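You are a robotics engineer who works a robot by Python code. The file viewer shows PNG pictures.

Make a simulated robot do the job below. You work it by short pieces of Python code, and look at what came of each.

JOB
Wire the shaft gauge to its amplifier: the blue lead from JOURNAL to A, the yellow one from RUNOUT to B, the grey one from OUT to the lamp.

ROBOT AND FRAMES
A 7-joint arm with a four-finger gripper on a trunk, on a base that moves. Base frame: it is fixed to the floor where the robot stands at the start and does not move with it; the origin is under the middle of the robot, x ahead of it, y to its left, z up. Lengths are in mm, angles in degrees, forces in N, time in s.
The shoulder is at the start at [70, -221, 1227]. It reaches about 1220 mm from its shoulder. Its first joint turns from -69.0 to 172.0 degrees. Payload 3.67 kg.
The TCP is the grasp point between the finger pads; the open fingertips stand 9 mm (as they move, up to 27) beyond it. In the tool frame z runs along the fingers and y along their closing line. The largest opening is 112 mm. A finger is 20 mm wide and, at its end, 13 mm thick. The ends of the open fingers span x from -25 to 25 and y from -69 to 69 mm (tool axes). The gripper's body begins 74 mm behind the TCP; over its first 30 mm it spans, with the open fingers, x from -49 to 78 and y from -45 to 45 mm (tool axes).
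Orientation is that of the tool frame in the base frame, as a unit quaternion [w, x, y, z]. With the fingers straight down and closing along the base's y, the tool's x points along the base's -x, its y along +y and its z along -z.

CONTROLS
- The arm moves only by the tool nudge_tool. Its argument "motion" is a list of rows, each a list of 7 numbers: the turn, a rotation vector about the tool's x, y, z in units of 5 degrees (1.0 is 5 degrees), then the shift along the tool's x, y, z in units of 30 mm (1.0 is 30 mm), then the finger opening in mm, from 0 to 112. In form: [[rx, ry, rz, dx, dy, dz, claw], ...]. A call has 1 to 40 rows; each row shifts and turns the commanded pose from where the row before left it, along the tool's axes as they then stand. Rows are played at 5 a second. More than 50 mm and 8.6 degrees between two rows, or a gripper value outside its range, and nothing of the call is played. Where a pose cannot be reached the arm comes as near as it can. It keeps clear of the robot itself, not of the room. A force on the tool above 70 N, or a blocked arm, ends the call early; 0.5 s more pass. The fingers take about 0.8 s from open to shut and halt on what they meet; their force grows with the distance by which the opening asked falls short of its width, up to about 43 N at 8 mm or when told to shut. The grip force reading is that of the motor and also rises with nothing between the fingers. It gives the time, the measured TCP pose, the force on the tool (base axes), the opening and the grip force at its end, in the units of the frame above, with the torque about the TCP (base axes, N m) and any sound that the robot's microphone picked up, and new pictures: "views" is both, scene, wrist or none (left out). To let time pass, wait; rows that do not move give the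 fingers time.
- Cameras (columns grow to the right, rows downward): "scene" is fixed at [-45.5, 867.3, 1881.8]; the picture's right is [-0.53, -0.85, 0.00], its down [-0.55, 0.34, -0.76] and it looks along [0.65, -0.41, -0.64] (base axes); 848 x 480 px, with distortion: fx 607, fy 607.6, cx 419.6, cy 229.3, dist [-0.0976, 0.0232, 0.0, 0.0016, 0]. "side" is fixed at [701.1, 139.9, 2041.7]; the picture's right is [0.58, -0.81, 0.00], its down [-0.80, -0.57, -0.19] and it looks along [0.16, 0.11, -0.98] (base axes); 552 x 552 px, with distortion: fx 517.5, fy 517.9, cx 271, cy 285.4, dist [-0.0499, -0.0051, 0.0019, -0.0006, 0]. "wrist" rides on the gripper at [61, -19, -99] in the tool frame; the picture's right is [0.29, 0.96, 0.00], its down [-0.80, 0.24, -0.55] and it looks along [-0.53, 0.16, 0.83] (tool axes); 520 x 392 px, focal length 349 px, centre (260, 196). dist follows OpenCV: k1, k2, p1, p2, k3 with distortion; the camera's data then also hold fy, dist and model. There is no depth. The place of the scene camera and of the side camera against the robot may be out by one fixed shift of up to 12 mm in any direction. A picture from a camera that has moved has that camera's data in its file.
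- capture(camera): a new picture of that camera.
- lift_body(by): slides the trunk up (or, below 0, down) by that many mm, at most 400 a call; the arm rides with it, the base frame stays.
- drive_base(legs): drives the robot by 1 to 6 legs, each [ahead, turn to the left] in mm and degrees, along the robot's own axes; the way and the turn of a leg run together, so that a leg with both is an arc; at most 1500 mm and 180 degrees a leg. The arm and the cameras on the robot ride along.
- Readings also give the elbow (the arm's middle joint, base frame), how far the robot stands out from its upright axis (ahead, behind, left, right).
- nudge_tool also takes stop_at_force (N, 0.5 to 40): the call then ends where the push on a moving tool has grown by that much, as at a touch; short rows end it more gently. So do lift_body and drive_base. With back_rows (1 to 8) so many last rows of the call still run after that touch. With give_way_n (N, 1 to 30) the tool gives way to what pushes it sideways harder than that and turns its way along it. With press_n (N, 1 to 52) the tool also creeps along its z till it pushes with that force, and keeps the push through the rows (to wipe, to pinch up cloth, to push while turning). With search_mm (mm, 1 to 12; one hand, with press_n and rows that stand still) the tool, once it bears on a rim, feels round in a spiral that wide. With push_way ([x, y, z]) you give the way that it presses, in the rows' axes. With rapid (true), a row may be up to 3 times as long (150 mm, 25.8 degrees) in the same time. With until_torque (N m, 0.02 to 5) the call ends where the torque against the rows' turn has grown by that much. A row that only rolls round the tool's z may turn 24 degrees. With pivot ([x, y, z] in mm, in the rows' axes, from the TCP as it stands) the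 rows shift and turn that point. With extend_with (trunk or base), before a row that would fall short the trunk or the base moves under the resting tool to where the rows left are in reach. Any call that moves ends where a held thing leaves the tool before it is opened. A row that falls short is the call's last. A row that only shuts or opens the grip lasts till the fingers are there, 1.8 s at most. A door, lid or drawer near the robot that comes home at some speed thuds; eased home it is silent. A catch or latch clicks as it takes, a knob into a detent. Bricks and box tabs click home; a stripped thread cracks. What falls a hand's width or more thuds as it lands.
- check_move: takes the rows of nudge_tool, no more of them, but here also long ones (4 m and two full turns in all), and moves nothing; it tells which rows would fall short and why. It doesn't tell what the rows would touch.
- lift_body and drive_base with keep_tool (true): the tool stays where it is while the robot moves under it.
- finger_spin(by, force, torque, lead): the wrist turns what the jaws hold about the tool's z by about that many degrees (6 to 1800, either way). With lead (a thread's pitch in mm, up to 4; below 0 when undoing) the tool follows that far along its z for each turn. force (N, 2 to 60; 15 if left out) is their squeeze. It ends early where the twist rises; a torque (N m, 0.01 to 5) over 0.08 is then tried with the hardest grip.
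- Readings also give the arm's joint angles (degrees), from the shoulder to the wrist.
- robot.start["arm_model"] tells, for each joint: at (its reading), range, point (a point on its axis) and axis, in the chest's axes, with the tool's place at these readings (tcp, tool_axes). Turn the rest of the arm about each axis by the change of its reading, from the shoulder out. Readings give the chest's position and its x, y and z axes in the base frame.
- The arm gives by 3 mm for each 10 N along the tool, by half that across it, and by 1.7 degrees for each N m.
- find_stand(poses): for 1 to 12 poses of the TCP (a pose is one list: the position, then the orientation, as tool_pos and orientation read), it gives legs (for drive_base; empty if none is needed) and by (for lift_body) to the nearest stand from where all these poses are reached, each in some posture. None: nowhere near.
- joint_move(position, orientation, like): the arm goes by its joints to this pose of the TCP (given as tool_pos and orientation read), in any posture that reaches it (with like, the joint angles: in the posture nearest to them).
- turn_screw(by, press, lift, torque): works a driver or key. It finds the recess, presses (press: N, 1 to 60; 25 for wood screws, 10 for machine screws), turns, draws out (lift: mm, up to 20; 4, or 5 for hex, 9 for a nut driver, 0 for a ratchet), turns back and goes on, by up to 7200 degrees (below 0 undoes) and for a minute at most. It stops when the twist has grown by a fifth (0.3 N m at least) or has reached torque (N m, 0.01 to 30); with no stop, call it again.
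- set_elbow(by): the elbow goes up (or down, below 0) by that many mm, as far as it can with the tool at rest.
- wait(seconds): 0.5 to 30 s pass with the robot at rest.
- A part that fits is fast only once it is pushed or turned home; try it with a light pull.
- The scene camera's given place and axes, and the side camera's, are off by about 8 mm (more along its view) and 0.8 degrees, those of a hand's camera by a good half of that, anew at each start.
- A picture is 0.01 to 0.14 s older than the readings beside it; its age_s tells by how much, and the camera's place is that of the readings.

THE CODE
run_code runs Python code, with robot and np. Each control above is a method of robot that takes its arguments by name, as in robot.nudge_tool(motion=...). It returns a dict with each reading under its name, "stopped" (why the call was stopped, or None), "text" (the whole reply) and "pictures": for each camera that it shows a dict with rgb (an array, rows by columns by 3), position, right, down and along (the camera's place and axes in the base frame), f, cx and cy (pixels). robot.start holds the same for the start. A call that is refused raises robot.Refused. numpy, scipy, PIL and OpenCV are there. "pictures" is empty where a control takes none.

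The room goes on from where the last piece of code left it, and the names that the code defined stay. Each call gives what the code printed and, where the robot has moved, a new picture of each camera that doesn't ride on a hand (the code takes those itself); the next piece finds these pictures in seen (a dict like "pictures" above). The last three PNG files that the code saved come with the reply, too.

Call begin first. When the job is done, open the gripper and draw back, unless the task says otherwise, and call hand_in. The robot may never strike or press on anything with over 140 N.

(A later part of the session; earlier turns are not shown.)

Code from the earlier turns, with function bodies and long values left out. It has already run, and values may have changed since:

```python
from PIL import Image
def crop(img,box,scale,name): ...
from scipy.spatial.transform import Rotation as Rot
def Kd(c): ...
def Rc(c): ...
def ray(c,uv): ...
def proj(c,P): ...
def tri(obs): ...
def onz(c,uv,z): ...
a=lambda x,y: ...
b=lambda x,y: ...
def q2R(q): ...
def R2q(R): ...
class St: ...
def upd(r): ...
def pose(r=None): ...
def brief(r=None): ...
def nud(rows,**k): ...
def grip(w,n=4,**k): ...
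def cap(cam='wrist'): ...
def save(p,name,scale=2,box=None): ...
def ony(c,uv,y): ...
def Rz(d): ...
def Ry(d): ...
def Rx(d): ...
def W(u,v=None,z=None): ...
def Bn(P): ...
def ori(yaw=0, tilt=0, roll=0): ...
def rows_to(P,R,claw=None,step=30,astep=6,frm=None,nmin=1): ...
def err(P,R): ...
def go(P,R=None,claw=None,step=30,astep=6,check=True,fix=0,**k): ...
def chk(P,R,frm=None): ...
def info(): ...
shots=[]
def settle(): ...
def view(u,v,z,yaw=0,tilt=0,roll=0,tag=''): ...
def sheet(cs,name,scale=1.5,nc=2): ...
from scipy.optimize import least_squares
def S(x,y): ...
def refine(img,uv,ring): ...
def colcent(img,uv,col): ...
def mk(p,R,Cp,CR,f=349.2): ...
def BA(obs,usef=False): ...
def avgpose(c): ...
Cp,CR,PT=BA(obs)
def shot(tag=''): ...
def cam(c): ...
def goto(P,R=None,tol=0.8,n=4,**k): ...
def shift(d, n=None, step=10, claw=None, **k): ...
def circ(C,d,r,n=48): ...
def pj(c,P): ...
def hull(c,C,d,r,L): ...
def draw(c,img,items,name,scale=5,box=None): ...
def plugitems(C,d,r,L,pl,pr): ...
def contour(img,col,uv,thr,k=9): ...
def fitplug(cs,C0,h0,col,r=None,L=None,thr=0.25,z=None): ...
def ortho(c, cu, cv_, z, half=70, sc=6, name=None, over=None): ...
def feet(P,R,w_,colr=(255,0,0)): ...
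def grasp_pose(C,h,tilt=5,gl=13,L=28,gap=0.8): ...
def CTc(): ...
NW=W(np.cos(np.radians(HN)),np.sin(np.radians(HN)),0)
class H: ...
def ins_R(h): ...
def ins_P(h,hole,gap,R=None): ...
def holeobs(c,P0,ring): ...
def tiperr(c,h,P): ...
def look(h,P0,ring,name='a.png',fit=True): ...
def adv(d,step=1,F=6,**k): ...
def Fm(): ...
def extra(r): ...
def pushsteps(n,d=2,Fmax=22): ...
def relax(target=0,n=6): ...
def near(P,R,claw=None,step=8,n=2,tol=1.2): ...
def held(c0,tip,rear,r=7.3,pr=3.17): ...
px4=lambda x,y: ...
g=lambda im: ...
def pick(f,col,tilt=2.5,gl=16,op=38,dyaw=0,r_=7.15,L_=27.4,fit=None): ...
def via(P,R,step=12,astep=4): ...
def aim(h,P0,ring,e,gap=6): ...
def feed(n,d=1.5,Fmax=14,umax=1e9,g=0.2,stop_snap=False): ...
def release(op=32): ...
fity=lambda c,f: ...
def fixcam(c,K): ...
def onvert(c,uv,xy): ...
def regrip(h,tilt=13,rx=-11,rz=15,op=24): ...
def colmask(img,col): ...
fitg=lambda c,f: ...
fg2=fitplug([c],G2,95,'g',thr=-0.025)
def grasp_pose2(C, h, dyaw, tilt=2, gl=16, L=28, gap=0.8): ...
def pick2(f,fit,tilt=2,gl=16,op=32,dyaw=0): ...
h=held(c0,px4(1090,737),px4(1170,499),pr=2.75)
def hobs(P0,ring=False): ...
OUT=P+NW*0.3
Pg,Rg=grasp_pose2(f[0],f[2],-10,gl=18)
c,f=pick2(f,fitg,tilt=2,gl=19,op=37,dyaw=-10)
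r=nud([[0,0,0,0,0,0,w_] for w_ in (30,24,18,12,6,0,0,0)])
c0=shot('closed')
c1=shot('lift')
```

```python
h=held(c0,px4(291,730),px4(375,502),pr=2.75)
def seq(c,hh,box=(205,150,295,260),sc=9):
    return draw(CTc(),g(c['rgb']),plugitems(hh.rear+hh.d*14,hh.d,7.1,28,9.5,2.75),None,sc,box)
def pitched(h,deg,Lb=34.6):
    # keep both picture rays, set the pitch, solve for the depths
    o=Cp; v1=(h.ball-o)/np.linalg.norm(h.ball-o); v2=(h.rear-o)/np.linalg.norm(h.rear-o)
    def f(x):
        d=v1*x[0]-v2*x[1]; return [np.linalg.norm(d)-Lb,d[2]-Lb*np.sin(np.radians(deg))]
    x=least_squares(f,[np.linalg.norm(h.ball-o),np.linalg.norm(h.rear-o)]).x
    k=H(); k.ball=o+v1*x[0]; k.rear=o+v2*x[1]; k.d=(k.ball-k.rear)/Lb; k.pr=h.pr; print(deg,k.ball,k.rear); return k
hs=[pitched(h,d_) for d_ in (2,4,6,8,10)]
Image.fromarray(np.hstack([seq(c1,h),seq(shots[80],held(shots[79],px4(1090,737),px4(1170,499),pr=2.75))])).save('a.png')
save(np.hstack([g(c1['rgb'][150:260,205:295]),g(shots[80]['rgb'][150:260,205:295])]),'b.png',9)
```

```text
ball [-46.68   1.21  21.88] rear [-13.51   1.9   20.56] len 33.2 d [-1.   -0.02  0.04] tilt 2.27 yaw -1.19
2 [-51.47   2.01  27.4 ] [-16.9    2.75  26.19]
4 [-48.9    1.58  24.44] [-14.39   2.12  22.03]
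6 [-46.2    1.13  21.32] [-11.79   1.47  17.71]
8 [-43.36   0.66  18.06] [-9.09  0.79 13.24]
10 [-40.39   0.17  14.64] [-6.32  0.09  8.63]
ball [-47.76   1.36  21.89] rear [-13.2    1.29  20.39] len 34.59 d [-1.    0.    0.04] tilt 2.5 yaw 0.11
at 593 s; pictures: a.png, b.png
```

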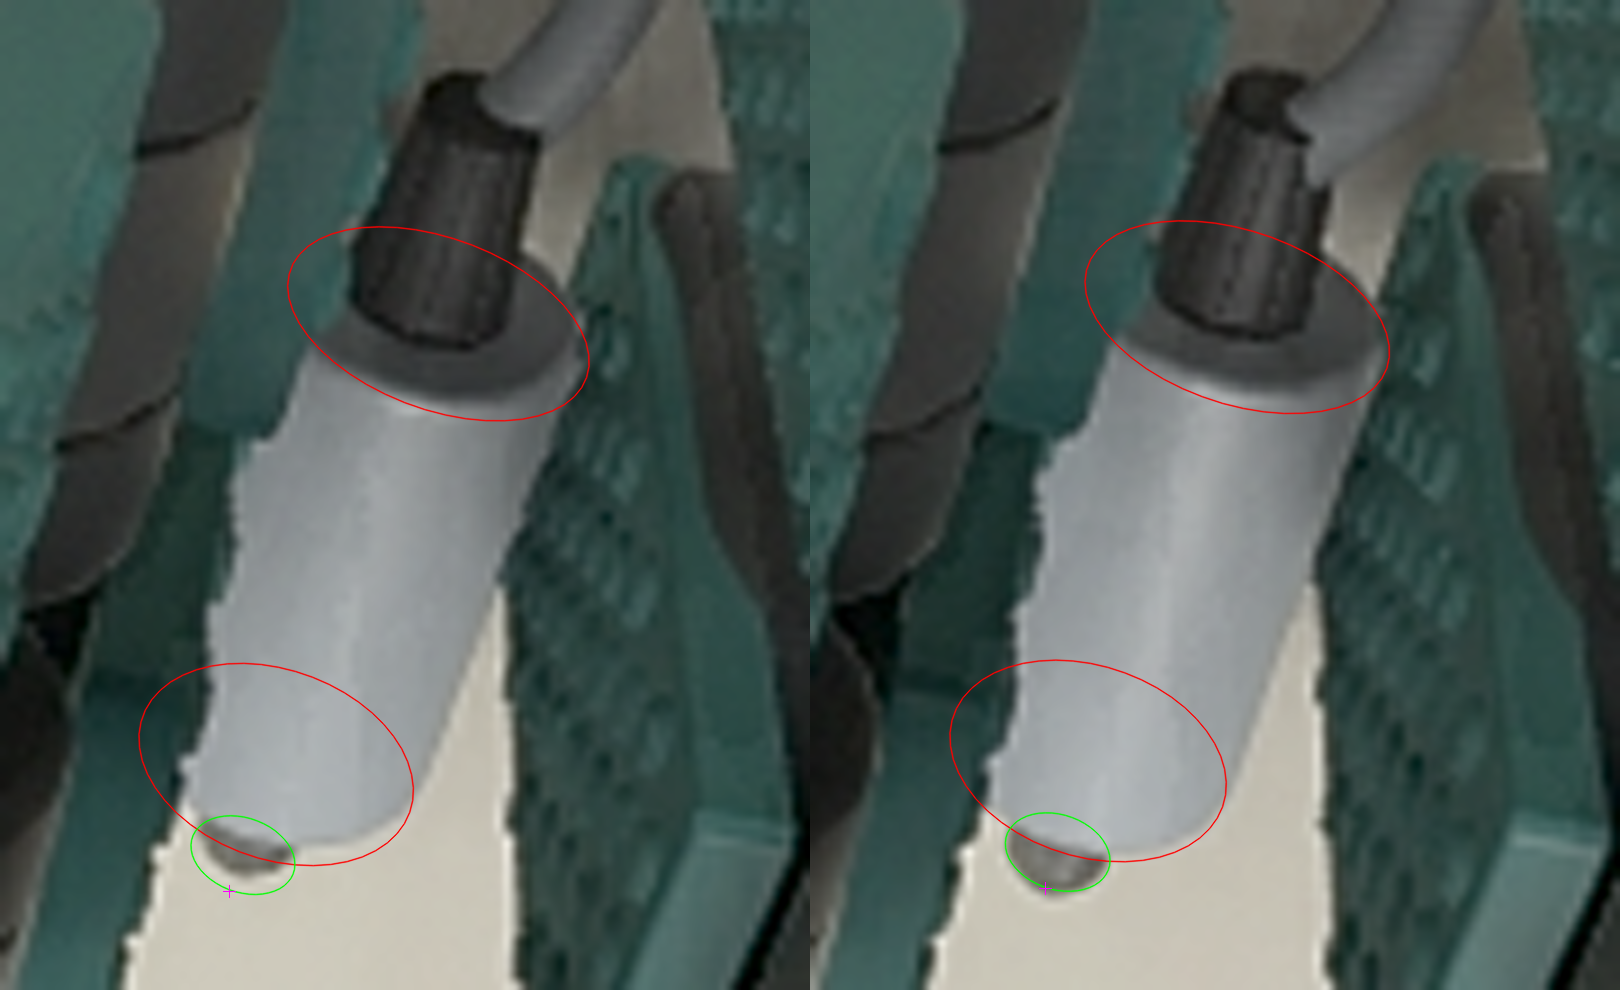

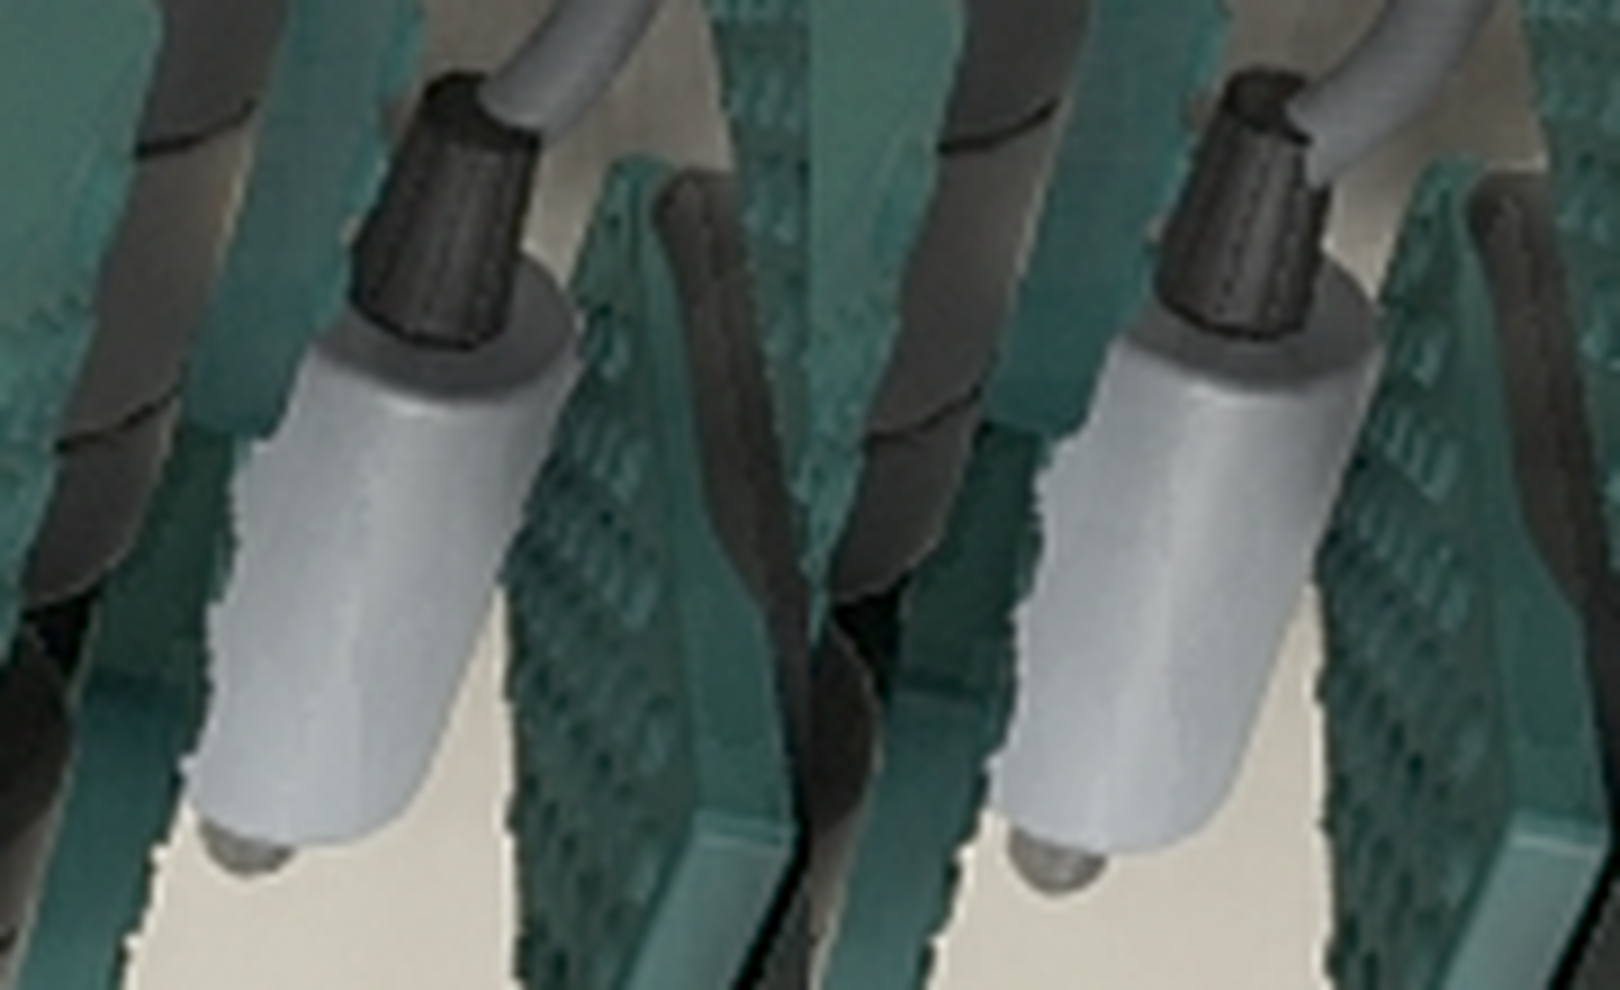

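```python
h=pitched(h,5.8); Ri0=ins_R(h)
LAMP=PT['LAMP']+W(2.5,0,-1.3)
print(chk(ins_P(h,LAMP,-9.5,Ri0),Ri0))
via(W(890,-215,950),ori(80,3),step=8)
via(W(940,-340,980),ori(40,4),step=9)
via(W(1010,-450,960),Ri0,step=9)
o2=[]
for ang in (0,-25,25,0):
    Rr=Rot.from_rotvec(NW*np.radians(ang)).as_matrix()@Ri0
    via(ins_P(h,LAMP,32,Rr),Rr,step=6,astep=3); settle(); cb=hobs(LAMP,True)
P,e_=tri(o2); print(Bn(P),e_)
draw(cam(cb),g(cb['rgb']),[(circ(P,NW,3.2),(255,255,0),True),(circ(cb['p']+cb['R']@h.ball,NW,h.pr),(0,255,0),True)],'a.png',5,(160,130,360,340));
```

```text
5.8 [-46.47   1.18  21.64] [-12.05   1.53  18.15]
every row is in reach
bench [ 888.23 -214.13  950.  ] F [ 0.    0.32 -0.8 ] w 14.8 gf 39.9 J [113.9, 64.6, 54.2, 122.3, -87.3, -70.5, -27.3] elb [ 585.24 -572.63 1313.7 ] None
bench [ 940.1  -341.52  981.3 ] F [ 0.19 -0.07  0.1 ] w 14.8 gf 39.4 J [117.1, 71.5, 54.0, 111.7, -85.7, -73.3, -4.1] elb [ 526.84 -599.49 1301.9 ] None
bench [1011.54 -450.6   957.8 ] F [ 0.49  1.1  -0.2 ] w 14.8 gf 39.7 J [114.5, 69.7, 53.0, 96.6, -85.6, -70.1, 21.9] elb [ 544.56 -589.86 1295.2 ] None
bench [1080.73 -465.03  904.4 ] F [ 0.09 -0.35 -1.4 ] w 14.8 gf 39.7 J [105.5, 61.9, 54.7, 83.6, -81.5, -63.9, 16.2] elb [ 610.24 -560.33 1287.2 ] None
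shot 96 
[217.37 284.7 ] [1.85 0.51] [7.18 5.91]
bench [1078.36 -459.03  903.6 ] F [-0.94  0.33 -0.1 ] w 14.8 gf 39.7 J [110.1, 54.8, 45.3, 90.2, -103.6, -70.8, 34.9] elb [ 654.73 -526.   1320.6 ] None
shot 97 
[216.2  287.05] [ 0.66 -1.35] [7.2  5.91]
bench [1082.12 -473.24  902.3 ] F [ 0.96  1.25 -0.5 ] w 14.8 gf 39.6 J [96.9, 64.4, 63.4, 72.6, -53.7, -65.4, -5.0] elb [ 598.66 -569.65 1252.1 ] None
shot 98 
[215.16 281.53] [-0.72 -1.56] [4.75 1.11]
bench [1079.74 -465.43  906.2 ] F [-0.17 -0.79 -0.6 ] w 14.8 gf 39.6 J [107.2, 61.3, 52.5, 83.6, -80.5, -63.9, 16.2] elb [ 614.67 -557.95 1289.7 ] None
shot 99 
[217.75 284.94] [0.27 0.28] [6.52 3.4 ]
[1163.74 -463.14  886.72] [0.89 0.61 0.55 0.45]
at 617 s; pictures: scene, side, a.png
```

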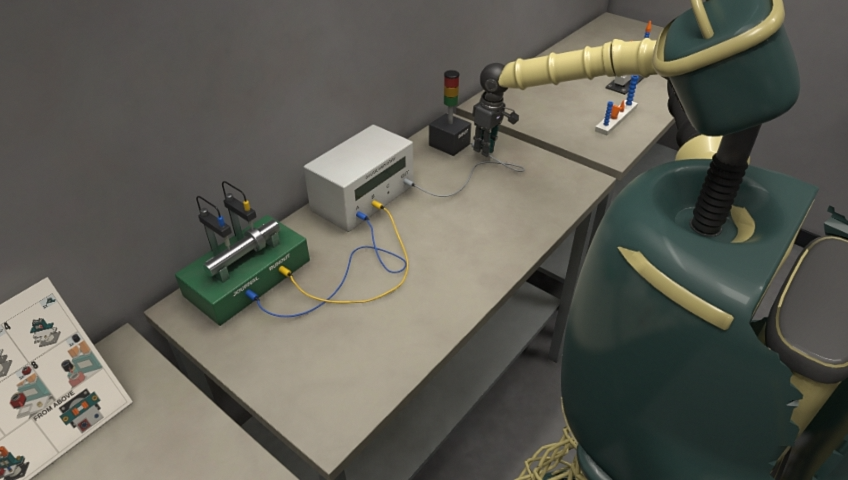

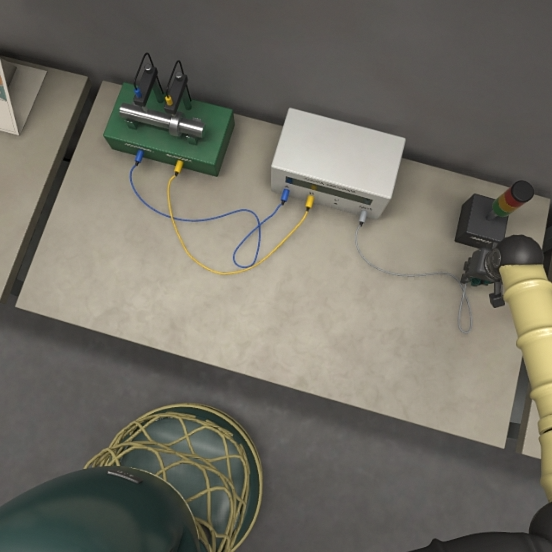

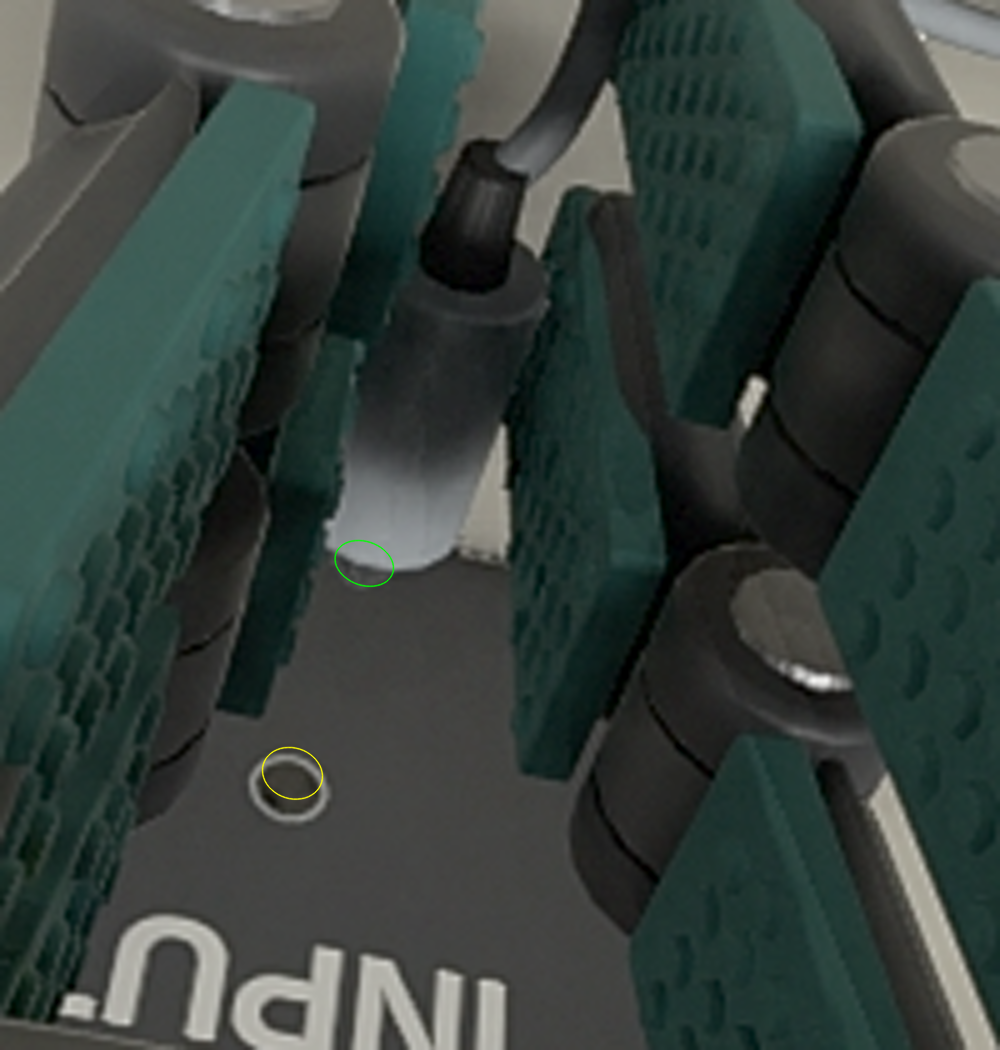

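```python
def refine(img,uv,ring):
    gg=img.astype(float).mean(2); best=None
    x0,y0=int(round(uv[0])),int(round(uv[1])); hh=12
    yy,xx=np.mgrid[y0-hh:y0+hh+1,x0-hh:x0+hh+1]; G=gg[yy,xx]; msk=((xx-x0)**2+(yy-y0)**2<=hh*hh).ravel()
    def f(p):
        dx,dy=xx-p[0],yy-p[1]; r=np.sqrt((p[2]*dx+p[3]*dy)**2+(p[3]*dx+p[4]*dy)**2); sc=2/(p[2]+p[4]); d=(r-1)*sc
        ins=1/(1+np.exp(np.clip(d/0.35,-30,30))); A=np.stack([ins,1-ins,np.exp(-(d/0.8)**2),dx/10,dy/10],-1).reshape(-1,5)[msk]
        co=np.linalg.lstsq(A,G.ravel()[msk],rcond=None)[0]; return A@co-G.ravel()[msk]
    best=min((least_squares(f,[uv[0]+dx,uv[1]+dy,1/7.2,0,1/6.0]) for dx in (-2,0,2) for dy in (-2.5,0,2.5)),key=lambda o:o.cost)
    p=best.x; return p[:2],1/np.linalg.eigvalsh([[p[2],p[3]],[p[3],p[4]]])
o2=[]
for i in (96,97,98,99):
    uv,ax=refine(shots[i]['rgb'],pj(cam(shots[i]),LAMP)[0],True); print(uv,ax); o2.append((cam(shots[i]),uv))
P,e_=tri(o2); print(Bn(P),e_,Bn(LAMP))
LAMP=(P+LAMP)/2
Ri=Ri0
near(ins_P(h,LAMP,14,Ri),Ri,step=4); settle()
e=look(h,LAMP,True,'b.png')
e=aim(h,LAMP,True,e,7.5)
```

```text
[217.36 284.71] [7.16 5.89]
[216.19 287.04] [7.19 5.9 ]
[221.46 284.25] [7.24 5.95]
[217.24 287.21] [7.2 5.9]
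[1158.94 -463.08  890.97] [0.22 1.16 0.46 1.29] [1163.43 -463.42  887.36]
near [-0.18  0.04  0.5 ] [ 0.34 -0.03  0.01]
shot 100 
hole [1161.18 -462.83  888.53] [7.52 5.84] tip->hole [16.9   0.62 -0.91]
shot 101 
hole [1161.18 -462.79  887.93] [7.76 5.84] tip->hole [9.96 0.81 0.36]
at 621 s; pictures: scene, side, b.png, a.png
```

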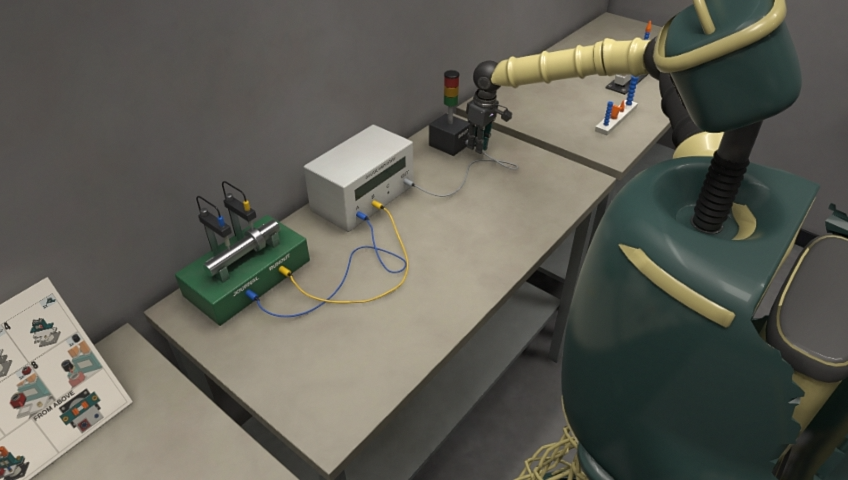

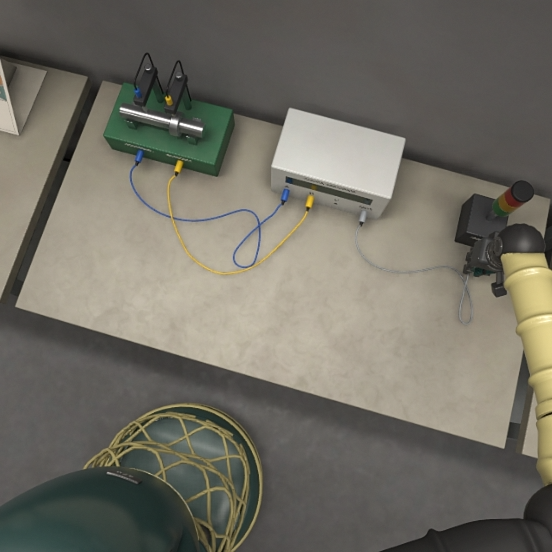

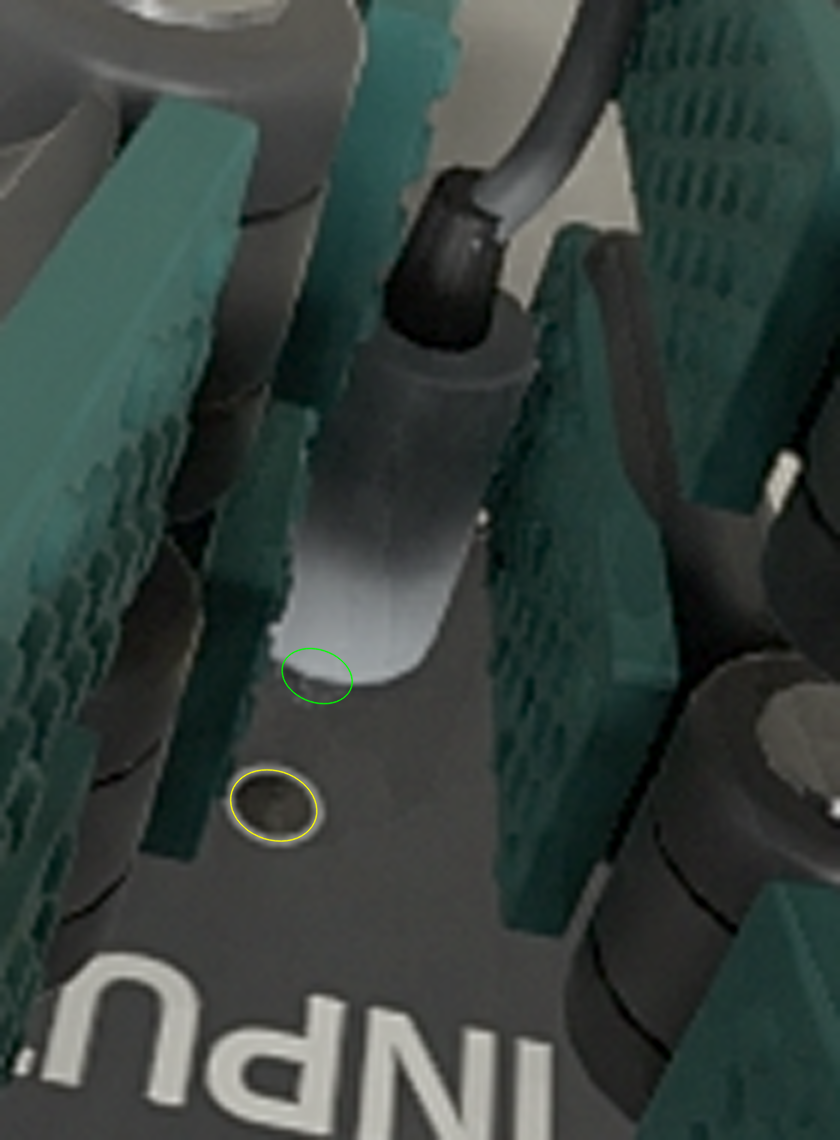

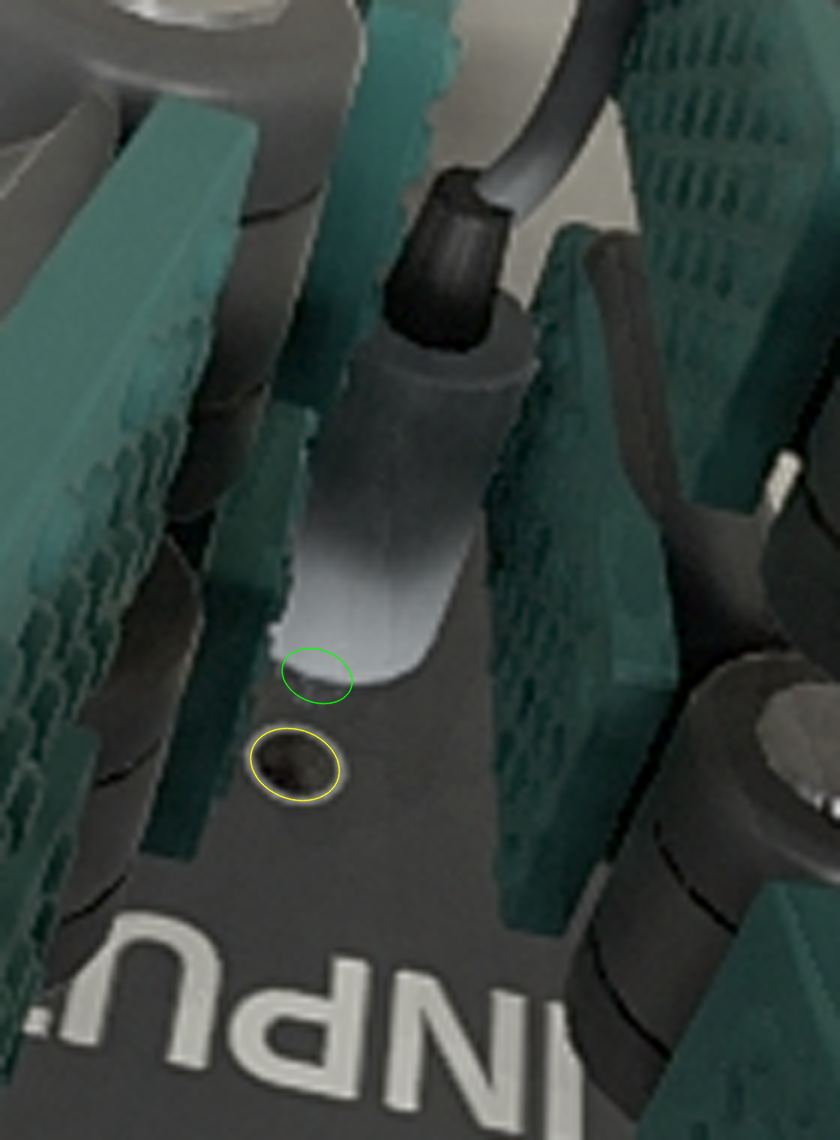

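```python
shift([0,0.8,-0.3]); 
r=adv(11,step=0.6,F=4); extra(r); Fm()
e=look(h,LAMP,True,'a.png',fit=False)
```

```text
bench [1107.91 -463.86  906.  ] F [-0.6  -0.21 -0.1 ] w 14.8 gf 39.7 J [104.4, 58.4, 54.8, 78.9, -79.4, -63.9, 14.5] elb [ 639.55 -544.76 1289.3 ] stopped in row 14: the force on the tool changed by as much as was asked; the commanded pose now lies on the row's line, as far along as the tool got
  >> ["stopped in row 14: the force on the tool changed by as much as was asked; the commanded pose now lies on the row's line, as far along as the tool got"]
  meanF [-0.27 -0.11 -0.29] M [-0.01  0.03 -0.02] u [1107.91 -463.86  906.  ]
shot 102 
by pose tip->hole [ 4.86 -1.32  0.91]
at 625 s; pictures: scene, side, a.png
```

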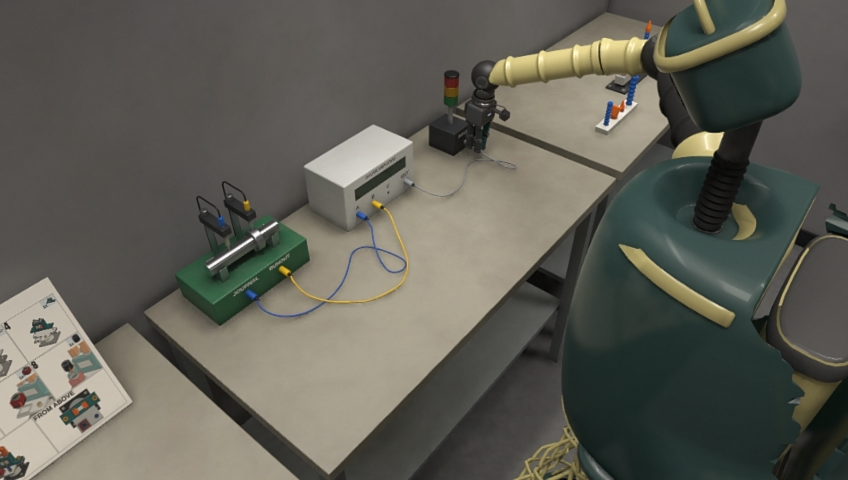

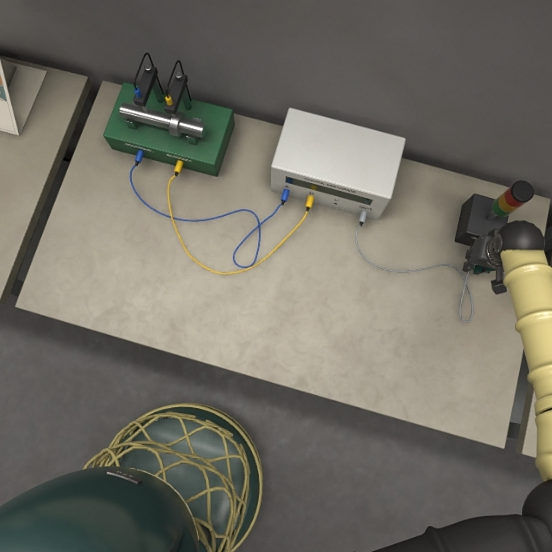

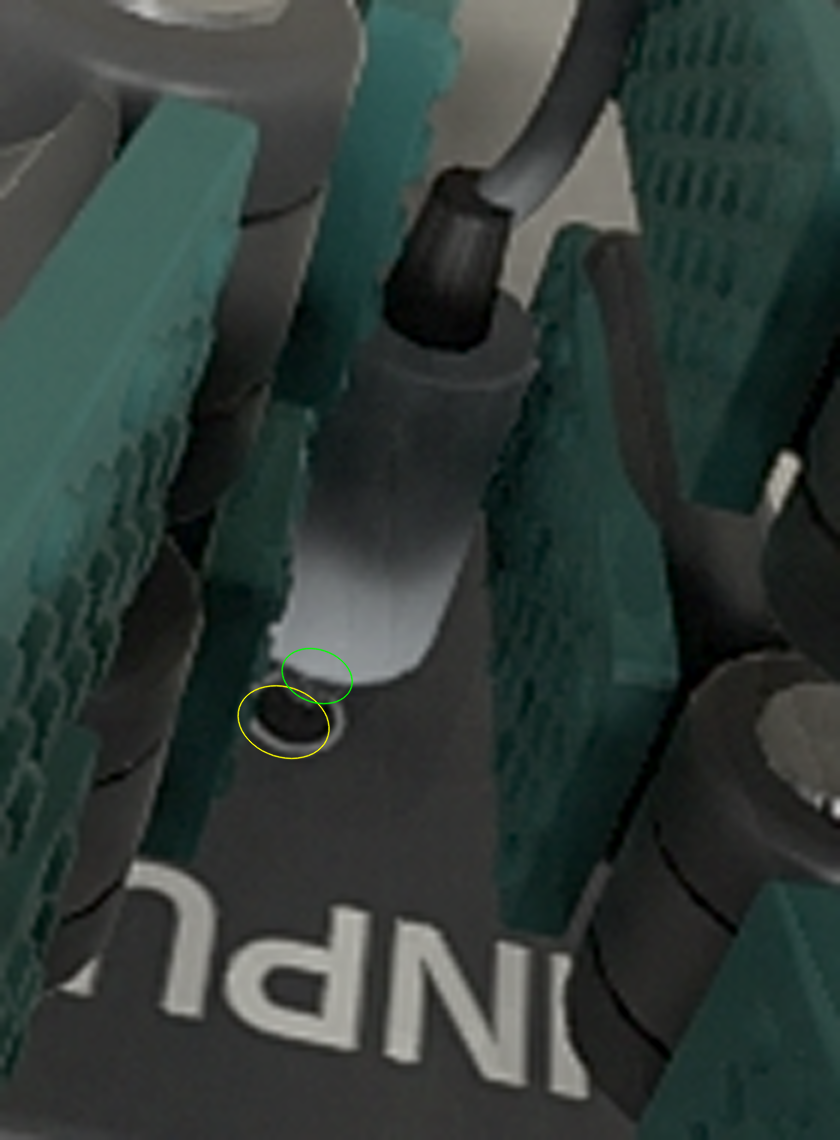

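```python
shift([0,-0.4,0.7]); settle()
feed(6,0.8,5,g=0.3)
e=look(h,LAMP,True,'a.png',fit=False)
```

```text
0 u [1109.66 -465.84  906.1 ] F [-2.75 -0.06  0.65] M [-0.01 -0.01 -0.04] w 14.8
1 u [1109.82 -465.37  906.2 ] F [-3.64 -1.37  1.81] M [-0.03 -0.05 -0.1 ] w 14.8
2 u [1110.56 -464.46  906.1 ] F [-3.9  -0.2   1.44] M [-0.   -0.01 -0.02] w 14.8
3 u [1110.65 -464.5   906.2 ] F [-3.24  0.9  -0.15] M [0.02 0.06 0.05] w 14.8
4 u [1110.75 -463.9   906.5 ] F [-4.73 -0.09  1.77] M [-0.01  0.03  0.  ] w 14.8
5 u [1110.79 -463.8   906.5 ] F [-5.01 -0.84  1.85] M [-0.03  0.01  0.01] w 14.8
shot 103 
by pose tip->hole [ 1.75 -0.87 -0.05]
at 633 s; pictures: scene, side, a.png
```

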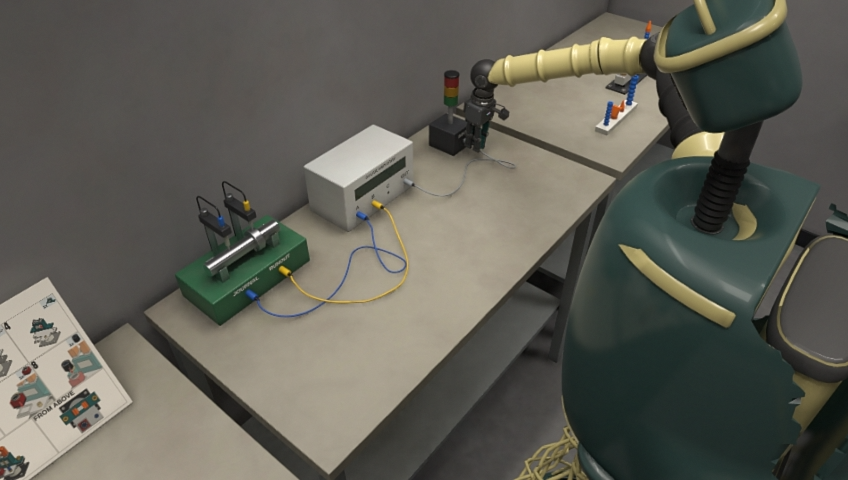

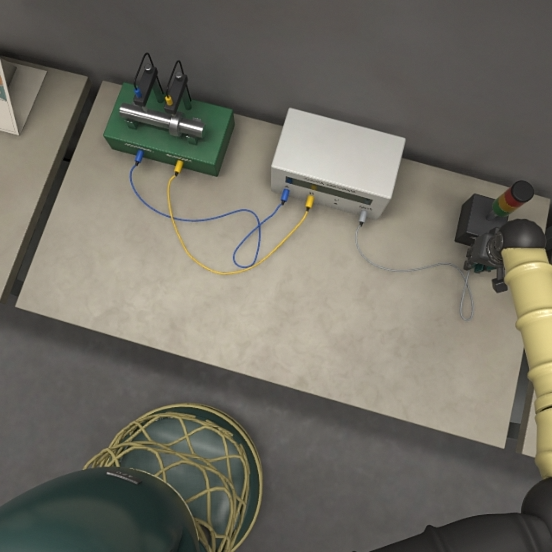

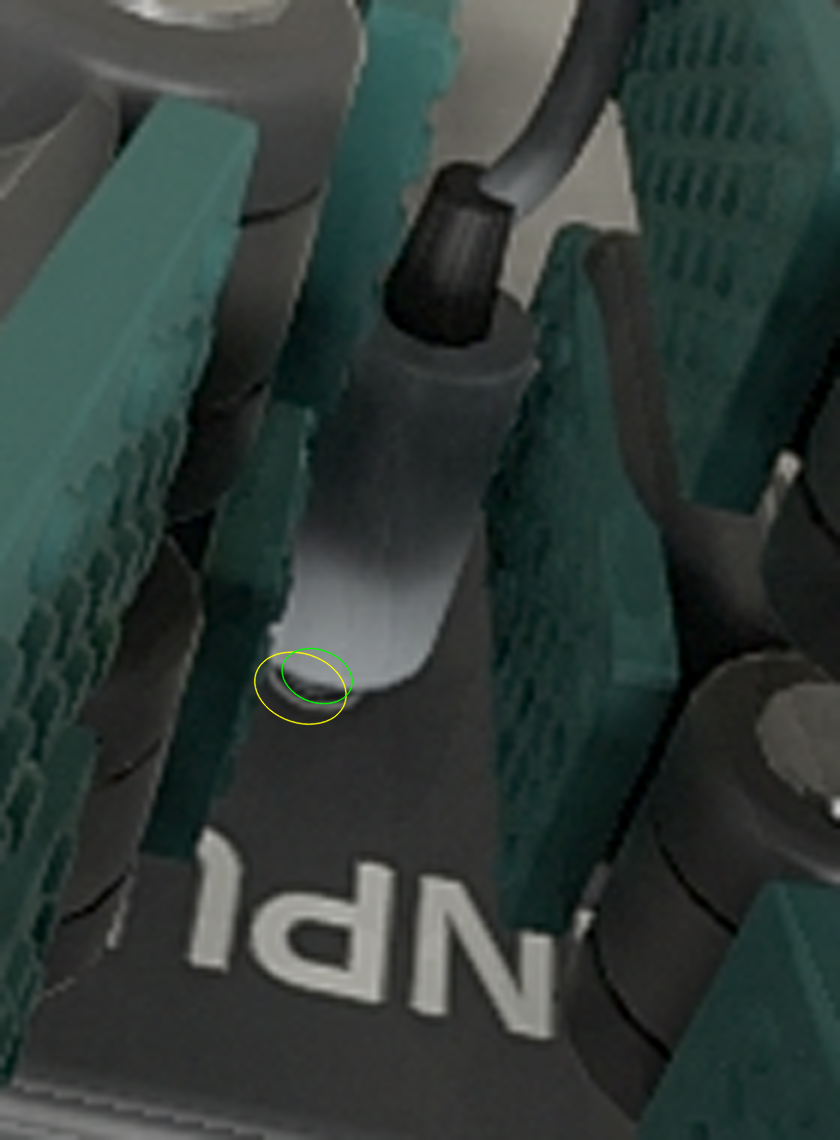

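```python
shift([0,-0.1,0.7]); settle()
feed(6,1.0,13)
e=look(h,LAMP,True,'a.png',fit=False)
```

```text
0 u [1113.25 -464.34  906.8 ] F [-6.23 -0.13 -1.35] M [ 0.    0.19 -0.05] w 14.8
1 u [1113.52 -465.07  907.7 ] F [-7.87  1.07 -0.7 ] M [0.05 0.08 0.06] w 14.8
2 u [1113.84 -465.07  907.8 ] F [-9.21  1.16  0.32] M [0.02 0.17 0.02] w 14.8
3 u [1114.34 -465.14  908.2 ] F [-10.47  -0.13   0.45] M [0.02 0.15 0.  ] w 14.8
4 u [1116.24 -464.85  906.8 ] F [-9.   -0.56  0.38] M [0.01 0.12 0.03] w 14.8
5 u [1116.47 -464.82  906.9 ] F [-8.87  0.26 -1.07] M [0.01 0.2  0.01] w 14.8
shot 104 
by pose tip->hole [-3.14 -0.61 -0.38]
at 640 s; pictures: scene, side, a.png
```

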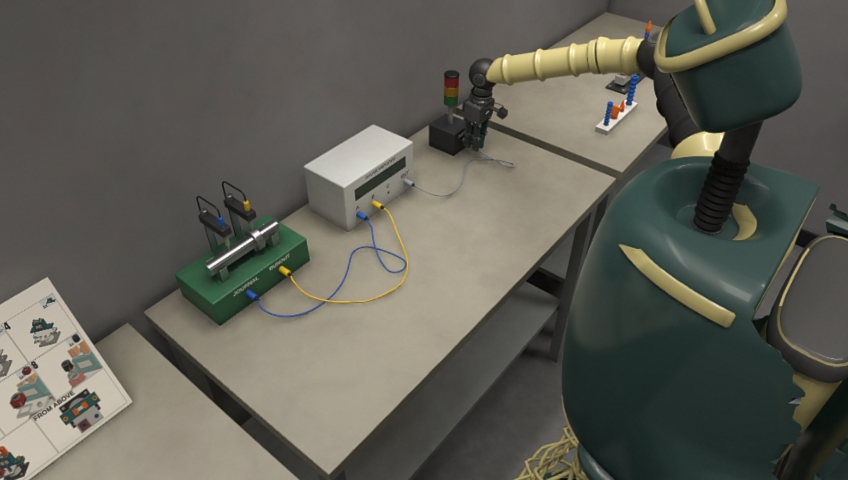

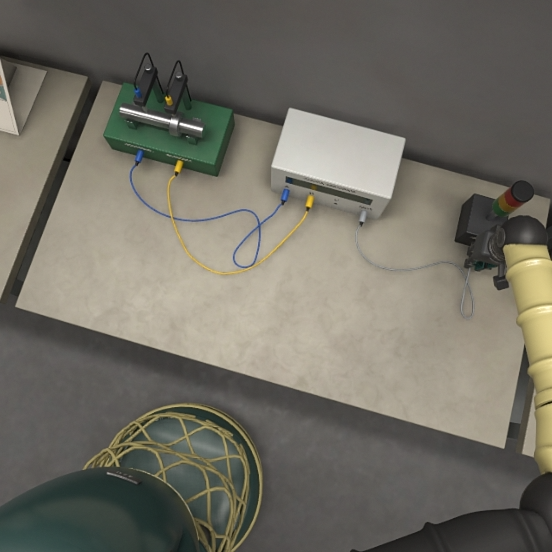

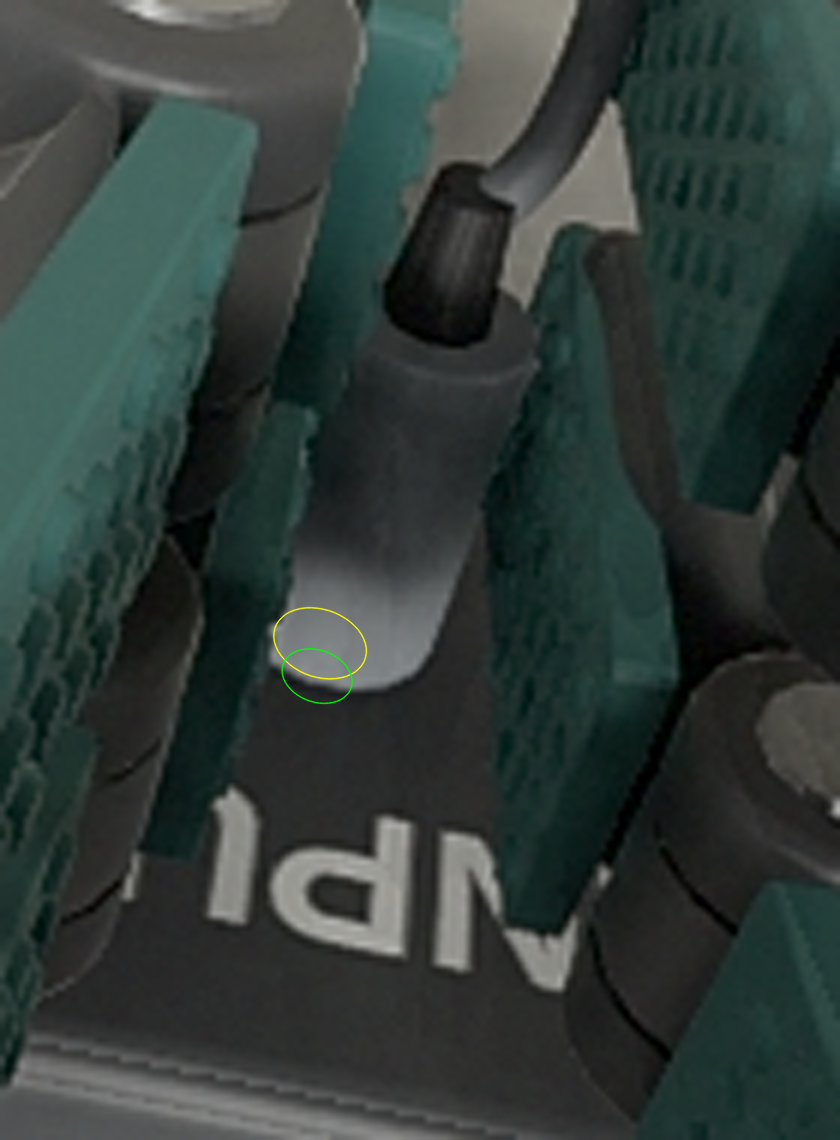

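```python
feed(7,1.0,14)
e=look(h,LAMP,True,'a.png',fit=False)
```

```text
>> ['heard: snap']
0 u [1117.02 -463.84  907.8 ] F [-9.31 -0.39  0.99] M [-0.03  0.14  0.03] w 14.8
1 u [1117.24 -463.81  907.9 ] F [-11.43  -0.38   1.04] M [-0.01  0.16 -0.05] w 14.8
2 u [1117.27 -463.72  908.1 ] F [-12.08  -0.76  -0.47] M [-0.05  0.25 -0.03] w 14.8
3 u [1117.43 -463.88  908.2 ] F [-18.05   1.41   1.7 ] M [0.02 0.32 0.02] w 14.8
shot 105 
by pose tip->hole [-4.73 -0.86 -0.27]
at 645 s; pictures: scene, side, a.png
```

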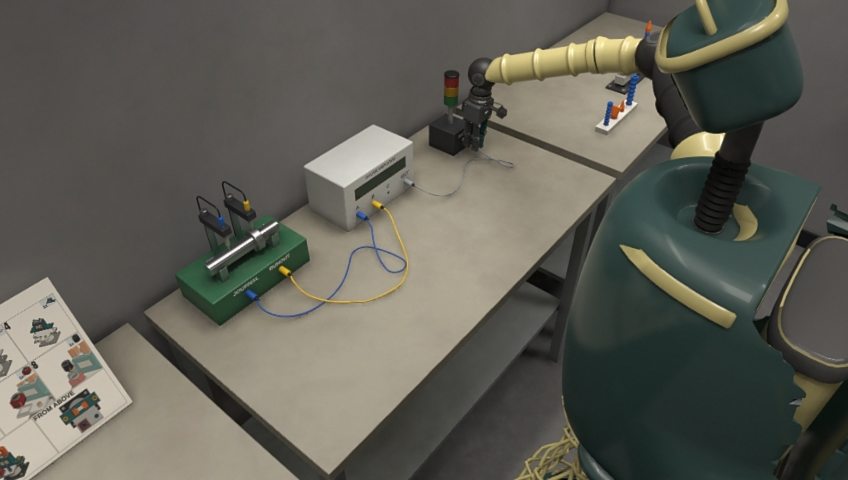

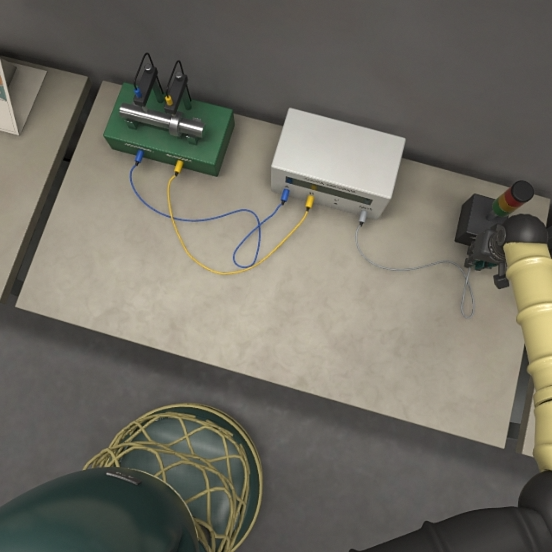

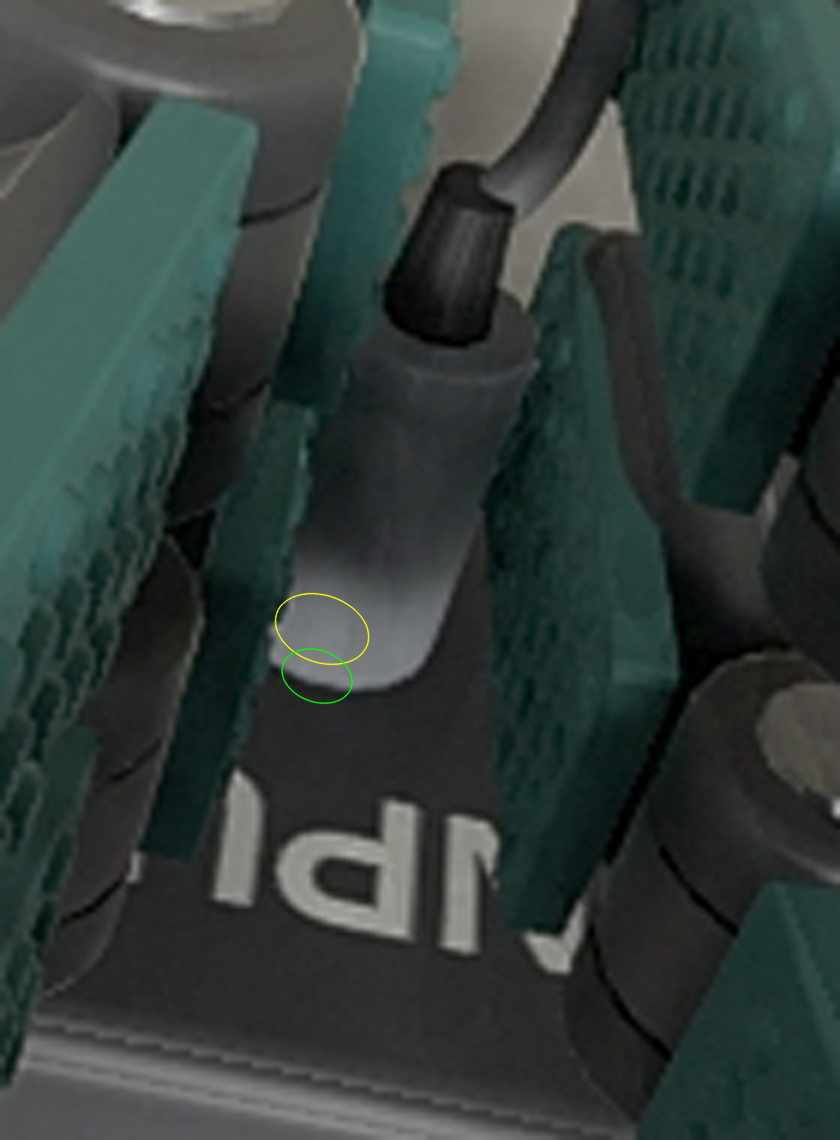

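```python
relax(2.0); relax(0)
r=nud([[0,0,0,0,0,0,w_] for w_ in (10,16,22,28,32,32)]); extra(r)
c=shot('released'); save(g(c['rgb']),'b.png',4,(160,100,360,340))
r=shift([-9,0,40],step=5,stop_at_force=5); extra(r)
r=shift([-25,0,40],step=10); info()
r=shift([-50,0,20],step=15); r=grip(112,2); info()
c=shot('after'); save(g(c['rgb']),'a.png',2)
```

```text
relax [-4.01  0.17  0.2 ] u [1117.27 -463.72  907.9 ] F [-6.1  -0.4  -0.24]
 relax [-1.62 -0.05 -0.03] u [1117.18 -463.69  907.7 ] F [-1.77 -1.51 -0.62]
 relax [-0.75 -0.18 -0.07] u [1117.14 -463.78  907.8 ] F [ 0.24 -0.62 -2.52]
 relax [-0.35 -0.07 -0.3 ] u [1117.11 -463.88  907.8 ] F [ 1.81  0.16 -2.46]
 relax [ 0.36  0.02 -0.3 ] u [1117.11 -463.88  907.7 ] F [ 1.45  0.64 -1.19]
 relax [ 0.29  0.08 -0.14] u [1117.11 -463.88  907.7 ] F [ 1.59  0.89 -0.46]
 relax [ 0.32  0.11 -0.06] u [1117.05 -463.75  907.7 ] F [-0.89 -0.69  0.1 ]
shot 106 released
bench [1082.71 -463.6   987.2 ] F [-0.41  0.04  0.1 ] w 32.0 gf 0.1 J [112.6, 62.2, 54.6, 84.4, -79.5, -70.8, 15.8] elb [ 601.08 -559.91 1317.7 ] None
bench [1033.55 -464.04 1007.4 ] F [-0.21  0.92 -0.2 ] w 111.5 gf 0.0 J [116.9, 68.0, 54.2, 92.2, -82.2, -73.9, 18.5] elb [ 552.3  -585.87 1313.4 ] None
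shot 107 after
at 660 s; pictures: scene, side, b.png, a.png
```

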